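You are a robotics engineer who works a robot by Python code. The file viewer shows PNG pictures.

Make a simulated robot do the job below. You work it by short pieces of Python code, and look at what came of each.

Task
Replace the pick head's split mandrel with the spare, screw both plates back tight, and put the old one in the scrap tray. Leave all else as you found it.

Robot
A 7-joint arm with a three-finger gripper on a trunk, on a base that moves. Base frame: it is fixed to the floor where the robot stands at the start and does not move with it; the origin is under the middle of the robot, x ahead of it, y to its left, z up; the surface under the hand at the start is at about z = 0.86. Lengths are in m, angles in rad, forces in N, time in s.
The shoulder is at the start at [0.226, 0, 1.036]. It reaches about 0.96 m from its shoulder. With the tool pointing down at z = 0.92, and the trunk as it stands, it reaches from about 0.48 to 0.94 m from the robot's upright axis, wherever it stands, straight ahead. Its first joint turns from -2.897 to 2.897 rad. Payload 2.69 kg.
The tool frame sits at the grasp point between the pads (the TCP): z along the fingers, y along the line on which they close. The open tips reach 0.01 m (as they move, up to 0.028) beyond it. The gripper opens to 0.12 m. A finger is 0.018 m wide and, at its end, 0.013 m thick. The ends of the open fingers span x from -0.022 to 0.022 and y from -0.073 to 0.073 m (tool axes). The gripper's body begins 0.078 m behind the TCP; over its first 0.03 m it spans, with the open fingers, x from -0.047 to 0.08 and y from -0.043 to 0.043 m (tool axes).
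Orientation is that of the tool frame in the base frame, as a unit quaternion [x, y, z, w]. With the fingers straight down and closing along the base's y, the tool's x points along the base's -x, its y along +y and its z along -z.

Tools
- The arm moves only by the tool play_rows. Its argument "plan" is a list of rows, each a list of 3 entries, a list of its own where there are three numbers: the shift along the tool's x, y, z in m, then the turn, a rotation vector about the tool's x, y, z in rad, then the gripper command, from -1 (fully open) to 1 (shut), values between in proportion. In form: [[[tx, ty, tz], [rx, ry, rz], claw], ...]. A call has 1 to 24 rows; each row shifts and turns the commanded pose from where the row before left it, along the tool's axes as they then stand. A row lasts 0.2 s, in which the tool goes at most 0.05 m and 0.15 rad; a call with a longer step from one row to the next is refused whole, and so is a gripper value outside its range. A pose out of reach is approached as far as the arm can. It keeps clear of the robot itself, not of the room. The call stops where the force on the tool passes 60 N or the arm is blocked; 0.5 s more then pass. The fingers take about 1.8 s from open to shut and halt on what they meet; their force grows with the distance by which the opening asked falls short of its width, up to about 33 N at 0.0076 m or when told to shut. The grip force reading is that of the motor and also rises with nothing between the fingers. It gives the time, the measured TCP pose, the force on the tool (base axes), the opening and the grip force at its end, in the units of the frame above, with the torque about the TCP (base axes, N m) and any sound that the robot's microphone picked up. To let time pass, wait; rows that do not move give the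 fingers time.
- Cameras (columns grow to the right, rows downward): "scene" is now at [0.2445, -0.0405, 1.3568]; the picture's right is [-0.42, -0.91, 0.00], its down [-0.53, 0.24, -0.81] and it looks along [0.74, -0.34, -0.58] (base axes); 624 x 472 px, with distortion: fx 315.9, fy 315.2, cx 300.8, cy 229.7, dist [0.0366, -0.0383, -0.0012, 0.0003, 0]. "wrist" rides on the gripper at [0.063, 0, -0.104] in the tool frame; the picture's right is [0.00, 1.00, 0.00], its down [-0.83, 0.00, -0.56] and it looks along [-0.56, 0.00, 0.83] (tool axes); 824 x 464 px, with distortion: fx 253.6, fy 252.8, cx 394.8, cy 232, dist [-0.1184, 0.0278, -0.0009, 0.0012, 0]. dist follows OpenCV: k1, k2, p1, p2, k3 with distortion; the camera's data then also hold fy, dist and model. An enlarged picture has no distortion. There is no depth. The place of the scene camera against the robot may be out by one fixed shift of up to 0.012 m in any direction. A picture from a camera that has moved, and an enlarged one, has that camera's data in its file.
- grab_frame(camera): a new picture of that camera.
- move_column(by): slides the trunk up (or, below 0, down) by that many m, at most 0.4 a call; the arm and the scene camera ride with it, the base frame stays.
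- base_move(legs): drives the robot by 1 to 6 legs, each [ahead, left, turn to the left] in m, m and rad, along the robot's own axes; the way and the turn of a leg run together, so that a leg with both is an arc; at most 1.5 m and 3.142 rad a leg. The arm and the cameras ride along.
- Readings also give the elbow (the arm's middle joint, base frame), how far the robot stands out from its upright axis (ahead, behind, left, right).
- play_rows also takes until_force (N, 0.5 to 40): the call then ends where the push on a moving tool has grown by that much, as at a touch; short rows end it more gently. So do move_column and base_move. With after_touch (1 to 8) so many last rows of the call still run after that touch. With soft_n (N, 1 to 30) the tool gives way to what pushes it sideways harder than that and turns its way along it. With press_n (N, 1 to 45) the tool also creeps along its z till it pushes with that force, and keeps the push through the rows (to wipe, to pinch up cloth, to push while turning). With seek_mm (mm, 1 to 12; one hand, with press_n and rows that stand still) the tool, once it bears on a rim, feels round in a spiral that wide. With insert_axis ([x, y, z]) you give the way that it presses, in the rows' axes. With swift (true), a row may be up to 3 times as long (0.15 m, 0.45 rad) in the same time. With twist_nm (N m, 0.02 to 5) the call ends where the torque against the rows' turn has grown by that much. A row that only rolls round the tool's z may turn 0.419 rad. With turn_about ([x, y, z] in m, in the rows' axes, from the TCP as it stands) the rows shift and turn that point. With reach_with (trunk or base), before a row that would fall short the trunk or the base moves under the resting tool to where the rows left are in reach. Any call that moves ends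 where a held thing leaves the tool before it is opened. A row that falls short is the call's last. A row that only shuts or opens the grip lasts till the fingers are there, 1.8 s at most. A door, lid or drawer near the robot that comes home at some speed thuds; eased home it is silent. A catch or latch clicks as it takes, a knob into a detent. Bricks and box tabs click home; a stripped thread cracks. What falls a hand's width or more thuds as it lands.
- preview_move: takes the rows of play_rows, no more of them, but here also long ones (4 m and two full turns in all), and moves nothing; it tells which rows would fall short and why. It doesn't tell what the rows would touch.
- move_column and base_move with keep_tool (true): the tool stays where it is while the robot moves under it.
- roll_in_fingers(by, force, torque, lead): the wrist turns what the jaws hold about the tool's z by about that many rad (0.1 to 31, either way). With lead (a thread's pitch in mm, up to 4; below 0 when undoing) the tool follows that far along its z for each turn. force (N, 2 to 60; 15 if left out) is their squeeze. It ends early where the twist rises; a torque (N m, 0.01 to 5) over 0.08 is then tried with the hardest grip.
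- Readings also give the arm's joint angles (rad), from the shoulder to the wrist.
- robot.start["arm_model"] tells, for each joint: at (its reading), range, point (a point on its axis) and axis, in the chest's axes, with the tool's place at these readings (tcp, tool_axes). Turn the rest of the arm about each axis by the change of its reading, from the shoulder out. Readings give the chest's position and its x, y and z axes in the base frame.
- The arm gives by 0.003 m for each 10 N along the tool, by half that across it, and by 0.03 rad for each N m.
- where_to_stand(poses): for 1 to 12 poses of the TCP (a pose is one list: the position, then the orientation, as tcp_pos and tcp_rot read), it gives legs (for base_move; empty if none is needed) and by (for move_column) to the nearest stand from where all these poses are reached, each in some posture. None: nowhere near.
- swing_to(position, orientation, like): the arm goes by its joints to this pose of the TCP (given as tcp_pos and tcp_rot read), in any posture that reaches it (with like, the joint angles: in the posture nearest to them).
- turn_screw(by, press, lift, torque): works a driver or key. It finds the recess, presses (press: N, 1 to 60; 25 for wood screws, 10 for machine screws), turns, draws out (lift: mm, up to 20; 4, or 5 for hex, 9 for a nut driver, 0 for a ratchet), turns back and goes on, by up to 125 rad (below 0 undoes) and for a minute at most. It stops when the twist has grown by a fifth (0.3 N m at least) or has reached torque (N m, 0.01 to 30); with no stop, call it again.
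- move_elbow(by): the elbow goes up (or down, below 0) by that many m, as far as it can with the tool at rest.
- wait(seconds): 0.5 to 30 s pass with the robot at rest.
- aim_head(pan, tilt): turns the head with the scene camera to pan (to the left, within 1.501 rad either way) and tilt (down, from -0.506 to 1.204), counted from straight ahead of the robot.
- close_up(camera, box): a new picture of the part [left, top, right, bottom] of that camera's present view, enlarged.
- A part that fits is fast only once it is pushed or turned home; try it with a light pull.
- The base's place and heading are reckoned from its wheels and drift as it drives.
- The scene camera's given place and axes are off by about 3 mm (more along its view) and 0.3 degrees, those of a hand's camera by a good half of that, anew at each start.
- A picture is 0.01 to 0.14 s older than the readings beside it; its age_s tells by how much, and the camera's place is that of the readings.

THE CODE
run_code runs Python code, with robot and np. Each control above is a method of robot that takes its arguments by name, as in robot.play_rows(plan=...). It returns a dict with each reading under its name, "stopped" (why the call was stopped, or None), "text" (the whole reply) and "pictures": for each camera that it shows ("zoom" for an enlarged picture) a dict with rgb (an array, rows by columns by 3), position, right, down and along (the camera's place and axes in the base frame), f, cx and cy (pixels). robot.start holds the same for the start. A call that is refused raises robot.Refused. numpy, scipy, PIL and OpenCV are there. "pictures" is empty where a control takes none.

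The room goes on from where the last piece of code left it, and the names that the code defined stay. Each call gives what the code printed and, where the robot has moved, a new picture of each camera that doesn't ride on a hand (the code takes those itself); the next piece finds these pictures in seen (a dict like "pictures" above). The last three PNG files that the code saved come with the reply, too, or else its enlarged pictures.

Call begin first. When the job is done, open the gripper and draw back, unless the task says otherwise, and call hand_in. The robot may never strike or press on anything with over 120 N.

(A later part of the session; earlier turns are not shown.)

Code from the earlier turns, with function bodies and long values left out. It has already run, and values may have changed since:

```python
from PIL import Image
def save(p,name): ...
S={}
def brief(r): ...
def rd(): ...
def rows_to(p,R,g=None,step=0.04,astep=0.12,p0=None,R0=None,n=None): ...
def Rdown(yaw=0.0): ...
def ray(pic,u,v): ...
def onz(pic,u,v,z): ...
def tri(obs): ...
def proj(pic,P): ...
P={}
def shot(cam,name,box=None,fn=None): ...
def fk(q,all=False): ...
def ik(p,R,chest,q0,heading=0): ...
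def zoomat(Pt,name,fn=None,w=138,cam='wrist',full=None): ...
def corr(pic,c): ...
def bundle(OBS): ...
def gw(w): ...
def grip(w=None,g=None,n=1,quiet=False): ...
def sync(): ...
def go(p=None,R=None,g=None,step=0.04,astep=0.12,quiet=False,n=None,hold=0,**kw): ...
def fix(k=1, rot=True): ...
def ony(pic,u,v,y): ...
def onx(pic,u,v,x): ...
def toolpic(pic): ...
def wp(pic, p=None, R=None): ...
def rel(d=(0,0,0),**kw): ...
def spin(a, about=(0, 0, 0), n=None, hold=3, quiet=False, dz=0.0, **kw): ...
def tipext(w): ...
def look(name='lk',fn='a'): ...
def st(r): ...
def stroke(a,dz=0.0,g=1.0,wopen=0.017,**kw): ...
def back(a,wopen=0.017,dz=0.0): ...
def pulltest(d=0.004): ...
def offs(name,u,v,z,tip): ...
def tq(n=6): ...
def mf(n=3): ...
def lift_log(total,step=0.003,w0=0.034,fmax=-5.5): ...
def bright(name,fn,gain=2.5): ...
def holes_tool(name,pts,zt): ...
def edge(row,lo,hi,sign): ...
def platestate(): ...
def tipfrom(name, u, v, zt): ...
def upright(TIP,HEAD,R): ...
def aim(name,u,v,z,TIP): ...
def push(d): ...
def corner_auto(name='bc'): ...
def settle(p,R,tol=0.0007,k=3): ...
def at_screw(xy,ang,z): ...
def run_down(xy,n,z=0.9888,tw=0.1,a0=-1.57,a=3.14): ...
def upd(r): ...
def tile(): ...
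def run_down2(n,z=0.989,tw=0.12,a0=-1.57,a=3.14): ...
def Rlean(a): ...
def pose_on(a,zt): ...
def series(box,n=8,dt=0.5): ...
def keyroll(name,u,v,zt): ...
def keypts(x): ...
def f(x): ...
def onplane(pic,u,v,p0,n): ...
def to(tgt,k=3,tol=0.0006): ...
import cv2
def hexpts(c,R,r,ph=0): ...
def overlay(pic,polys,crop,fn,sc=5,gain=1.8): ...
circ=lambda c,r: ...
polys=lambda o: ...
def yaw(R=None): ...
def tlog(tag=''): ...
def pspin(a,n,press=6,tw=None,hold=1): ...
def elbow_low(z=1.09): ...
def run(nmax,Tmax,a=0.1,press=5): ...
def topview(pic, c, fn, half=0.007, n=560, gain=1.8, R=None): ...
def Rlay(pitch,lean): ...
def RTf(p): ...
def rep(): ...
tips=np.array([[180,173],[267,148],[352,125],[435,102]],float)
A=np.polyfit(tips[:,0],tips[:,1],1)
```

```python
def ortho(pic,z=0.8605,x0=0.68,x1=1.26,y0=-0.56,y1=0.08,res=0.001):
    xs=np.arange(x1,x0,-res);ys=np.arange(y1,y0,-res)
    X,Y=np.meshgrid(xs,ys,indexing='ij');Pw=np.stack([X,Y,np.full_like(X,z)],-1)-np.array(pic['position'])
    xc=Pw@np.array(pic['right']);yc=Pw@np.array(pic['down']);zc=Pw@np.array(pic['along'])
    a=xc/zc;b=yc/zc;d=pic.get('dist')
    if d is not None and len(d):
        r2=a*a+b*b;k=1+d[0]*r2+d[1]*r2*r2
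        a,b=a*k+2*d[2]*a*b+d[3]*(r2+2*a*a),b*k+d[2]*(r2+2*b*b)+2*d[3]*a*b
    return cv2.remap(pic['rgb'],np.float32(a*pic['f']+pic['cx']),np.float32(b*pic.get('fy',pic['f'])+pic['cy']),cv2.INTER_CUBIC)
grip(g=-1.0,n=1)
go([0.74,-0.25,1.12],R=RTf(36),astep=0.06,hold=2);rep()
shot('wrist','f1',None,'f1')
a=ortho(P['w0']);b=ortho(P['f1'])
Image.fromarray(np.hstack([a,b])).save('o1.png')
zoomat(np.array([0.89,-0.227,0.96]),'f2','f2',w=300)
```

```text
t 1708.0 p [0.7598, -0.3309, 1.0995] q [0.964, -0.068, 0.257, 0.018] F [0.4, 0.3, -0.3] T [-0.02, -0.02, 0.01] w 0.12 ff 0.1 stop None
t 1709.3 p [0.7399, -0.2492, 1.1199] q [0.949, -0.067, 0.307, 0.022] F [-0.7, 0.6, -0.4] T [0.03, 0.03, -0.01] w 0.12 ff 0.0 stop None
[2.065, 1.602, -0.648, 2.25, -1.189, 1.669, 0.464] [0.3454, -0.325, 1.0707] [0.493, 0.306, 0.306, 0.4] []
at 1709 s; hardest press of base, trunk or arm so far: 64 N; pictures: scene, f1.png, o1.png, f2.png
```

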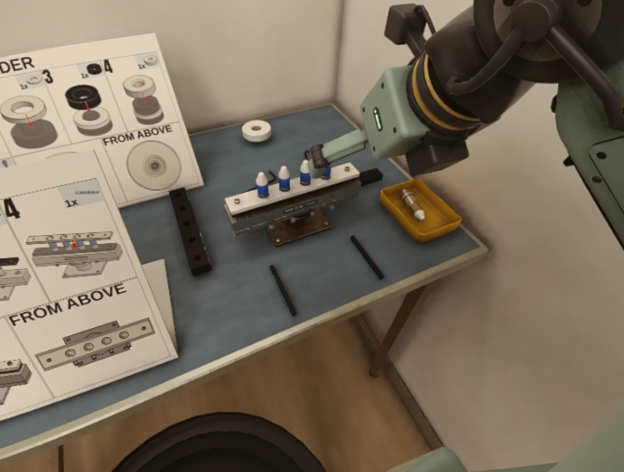

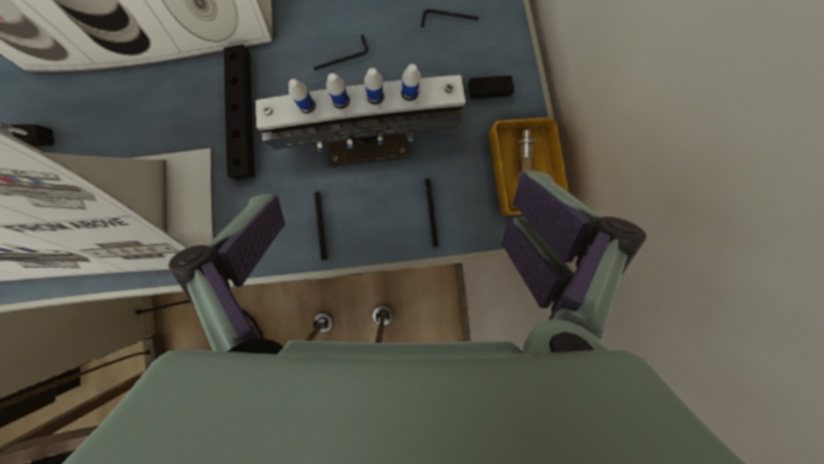

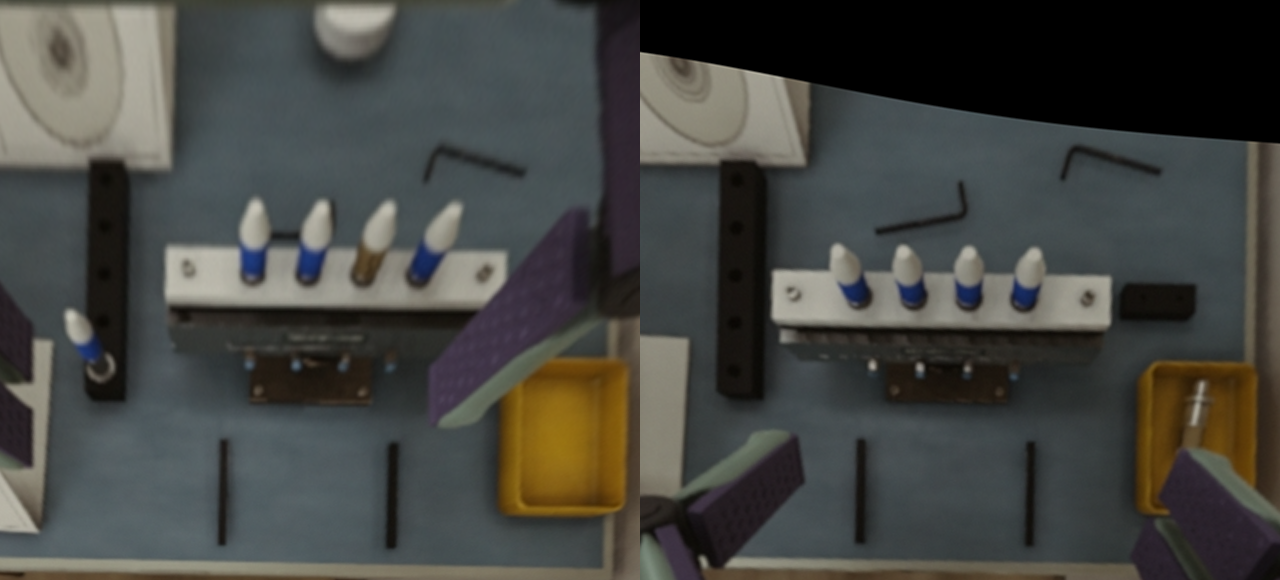

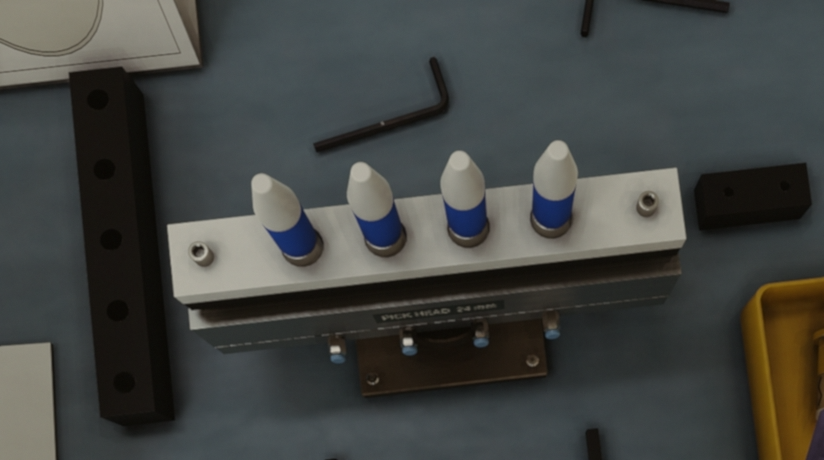

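```python
go([0.72,-0.33,1.14],hold=2);rep()
upd(robot.wait(seconds=5))
shot('scene','s3',[330,150,370,180],'s3')
shot('scene','s4',[217,178,257,208],'s4')
a=topview(P['s3'],onz(P['s3'],273,273,0.9665),None,gain=1.2,half=0.009)
b=topview(P['s4'],onz(P['s4'],309,334,0.9665),None,gain=1.2,half=0.009)
Image.fromarray(np.hstack([a,b])).save('o2.png')
print(S['r']['text'])
```

```text
t 1711.0 p [0.7182, -0.3289, 1.1392] q [0.949, -0.066, 0.307, 0.021] F [1.1, -1.1, -0.4] T [0.0, -0.02, 0.0] w 0.12 ff 0.0 stop None
[2.063, 1.552, -0.642, 2.039, -1.246, 1.777, 0.236] [0.3474, -0.3286, 1.0598] [0.472, 0.306, 0.306, 0.411] []
time_s: 1716.0
tcp_pos: [0.7182, -0.329, 1.1392]
tcp_rot: [0.949, -0.066, 0.307, 0.021]
contact_force: [0.6, 0.2, 0.0]
mean force: [-0.04, -0.03, 0.01]
wrist_torque: [-0.03, -0.02, 0.02]
width: 0.12
finger_force: 0.0
joint angles: [2.063, 1.552, -0.642, 2.039, -1.246, 1.777, 0.236]
elbow: [0.3474, -0.3286, 1.0598]
trunk travel left (down, up): [-0.613, 0.0]
robot x, y, heading: [0.2692, -0.0024, 0.005]
stands out: [0.472, 0.306, 0.306, 0.411]
chest position: [0.395, -0.0005, 1.0365]
chest axes: [[1.0, 0.0049, 0.0], [-0.0049, 1.0, 0.0], [0.0, 0.0, 1.0]]
head pan, tilt: [-0.452, 0.848]
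hardest press of base, trunk or arm so far: 64 N
stops so far: 1
at 1716 s; hardest press of base, trunk or arm so far: 64 N; pictures: scene, s3.png, s4.png, o2.png
```

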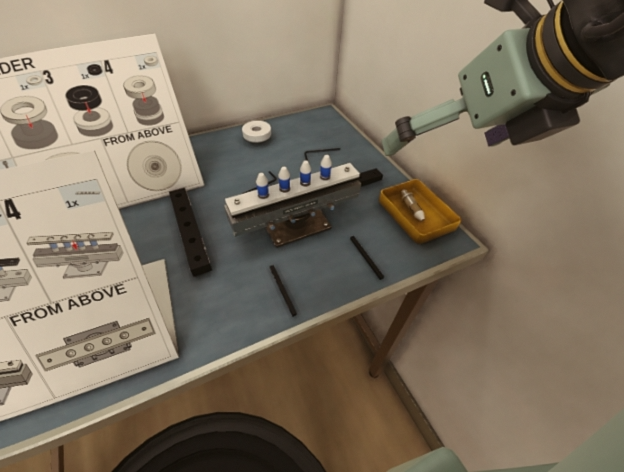

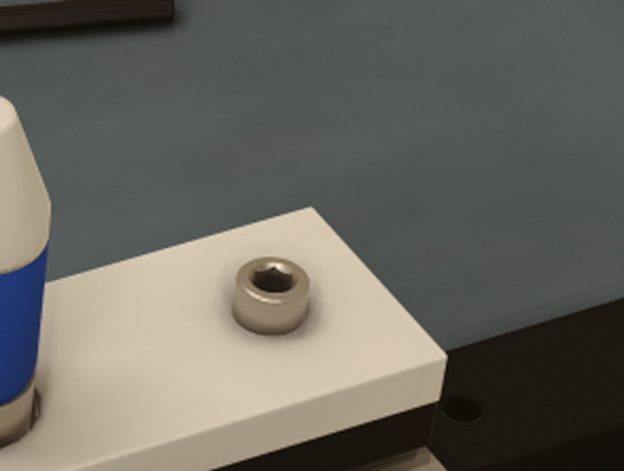

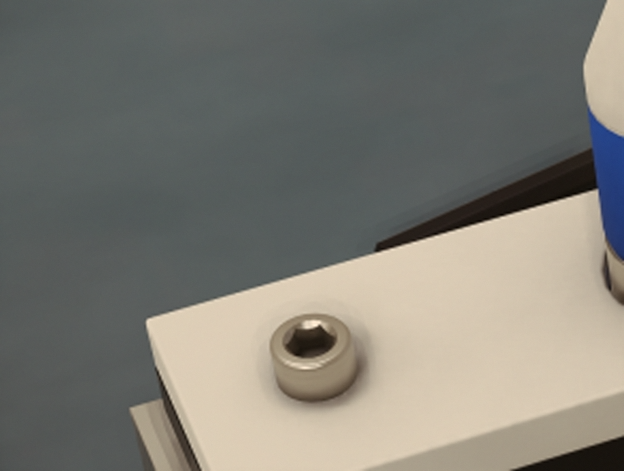

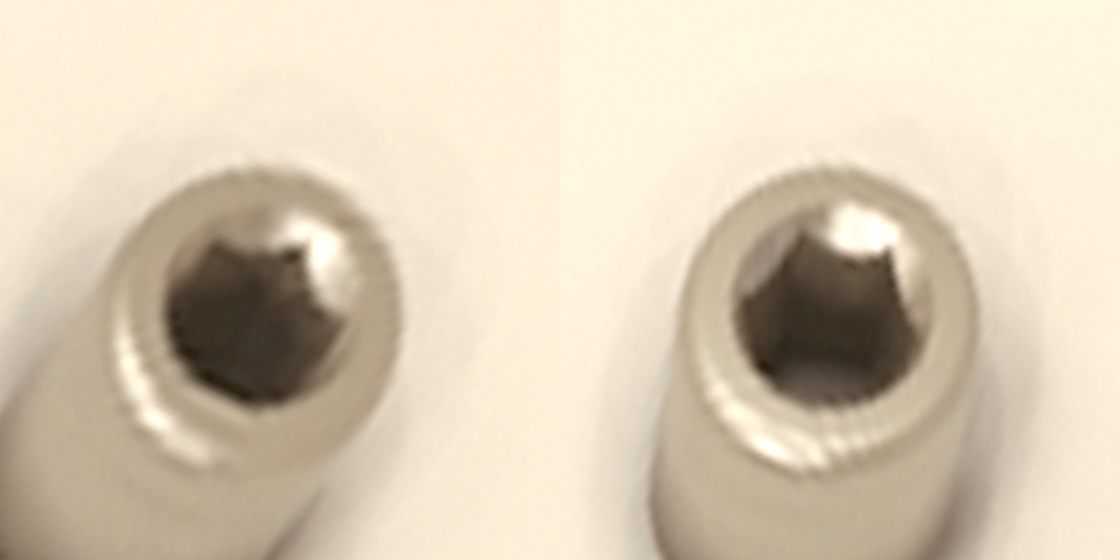

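Request:
hand_in()

```text
Handed in.
```

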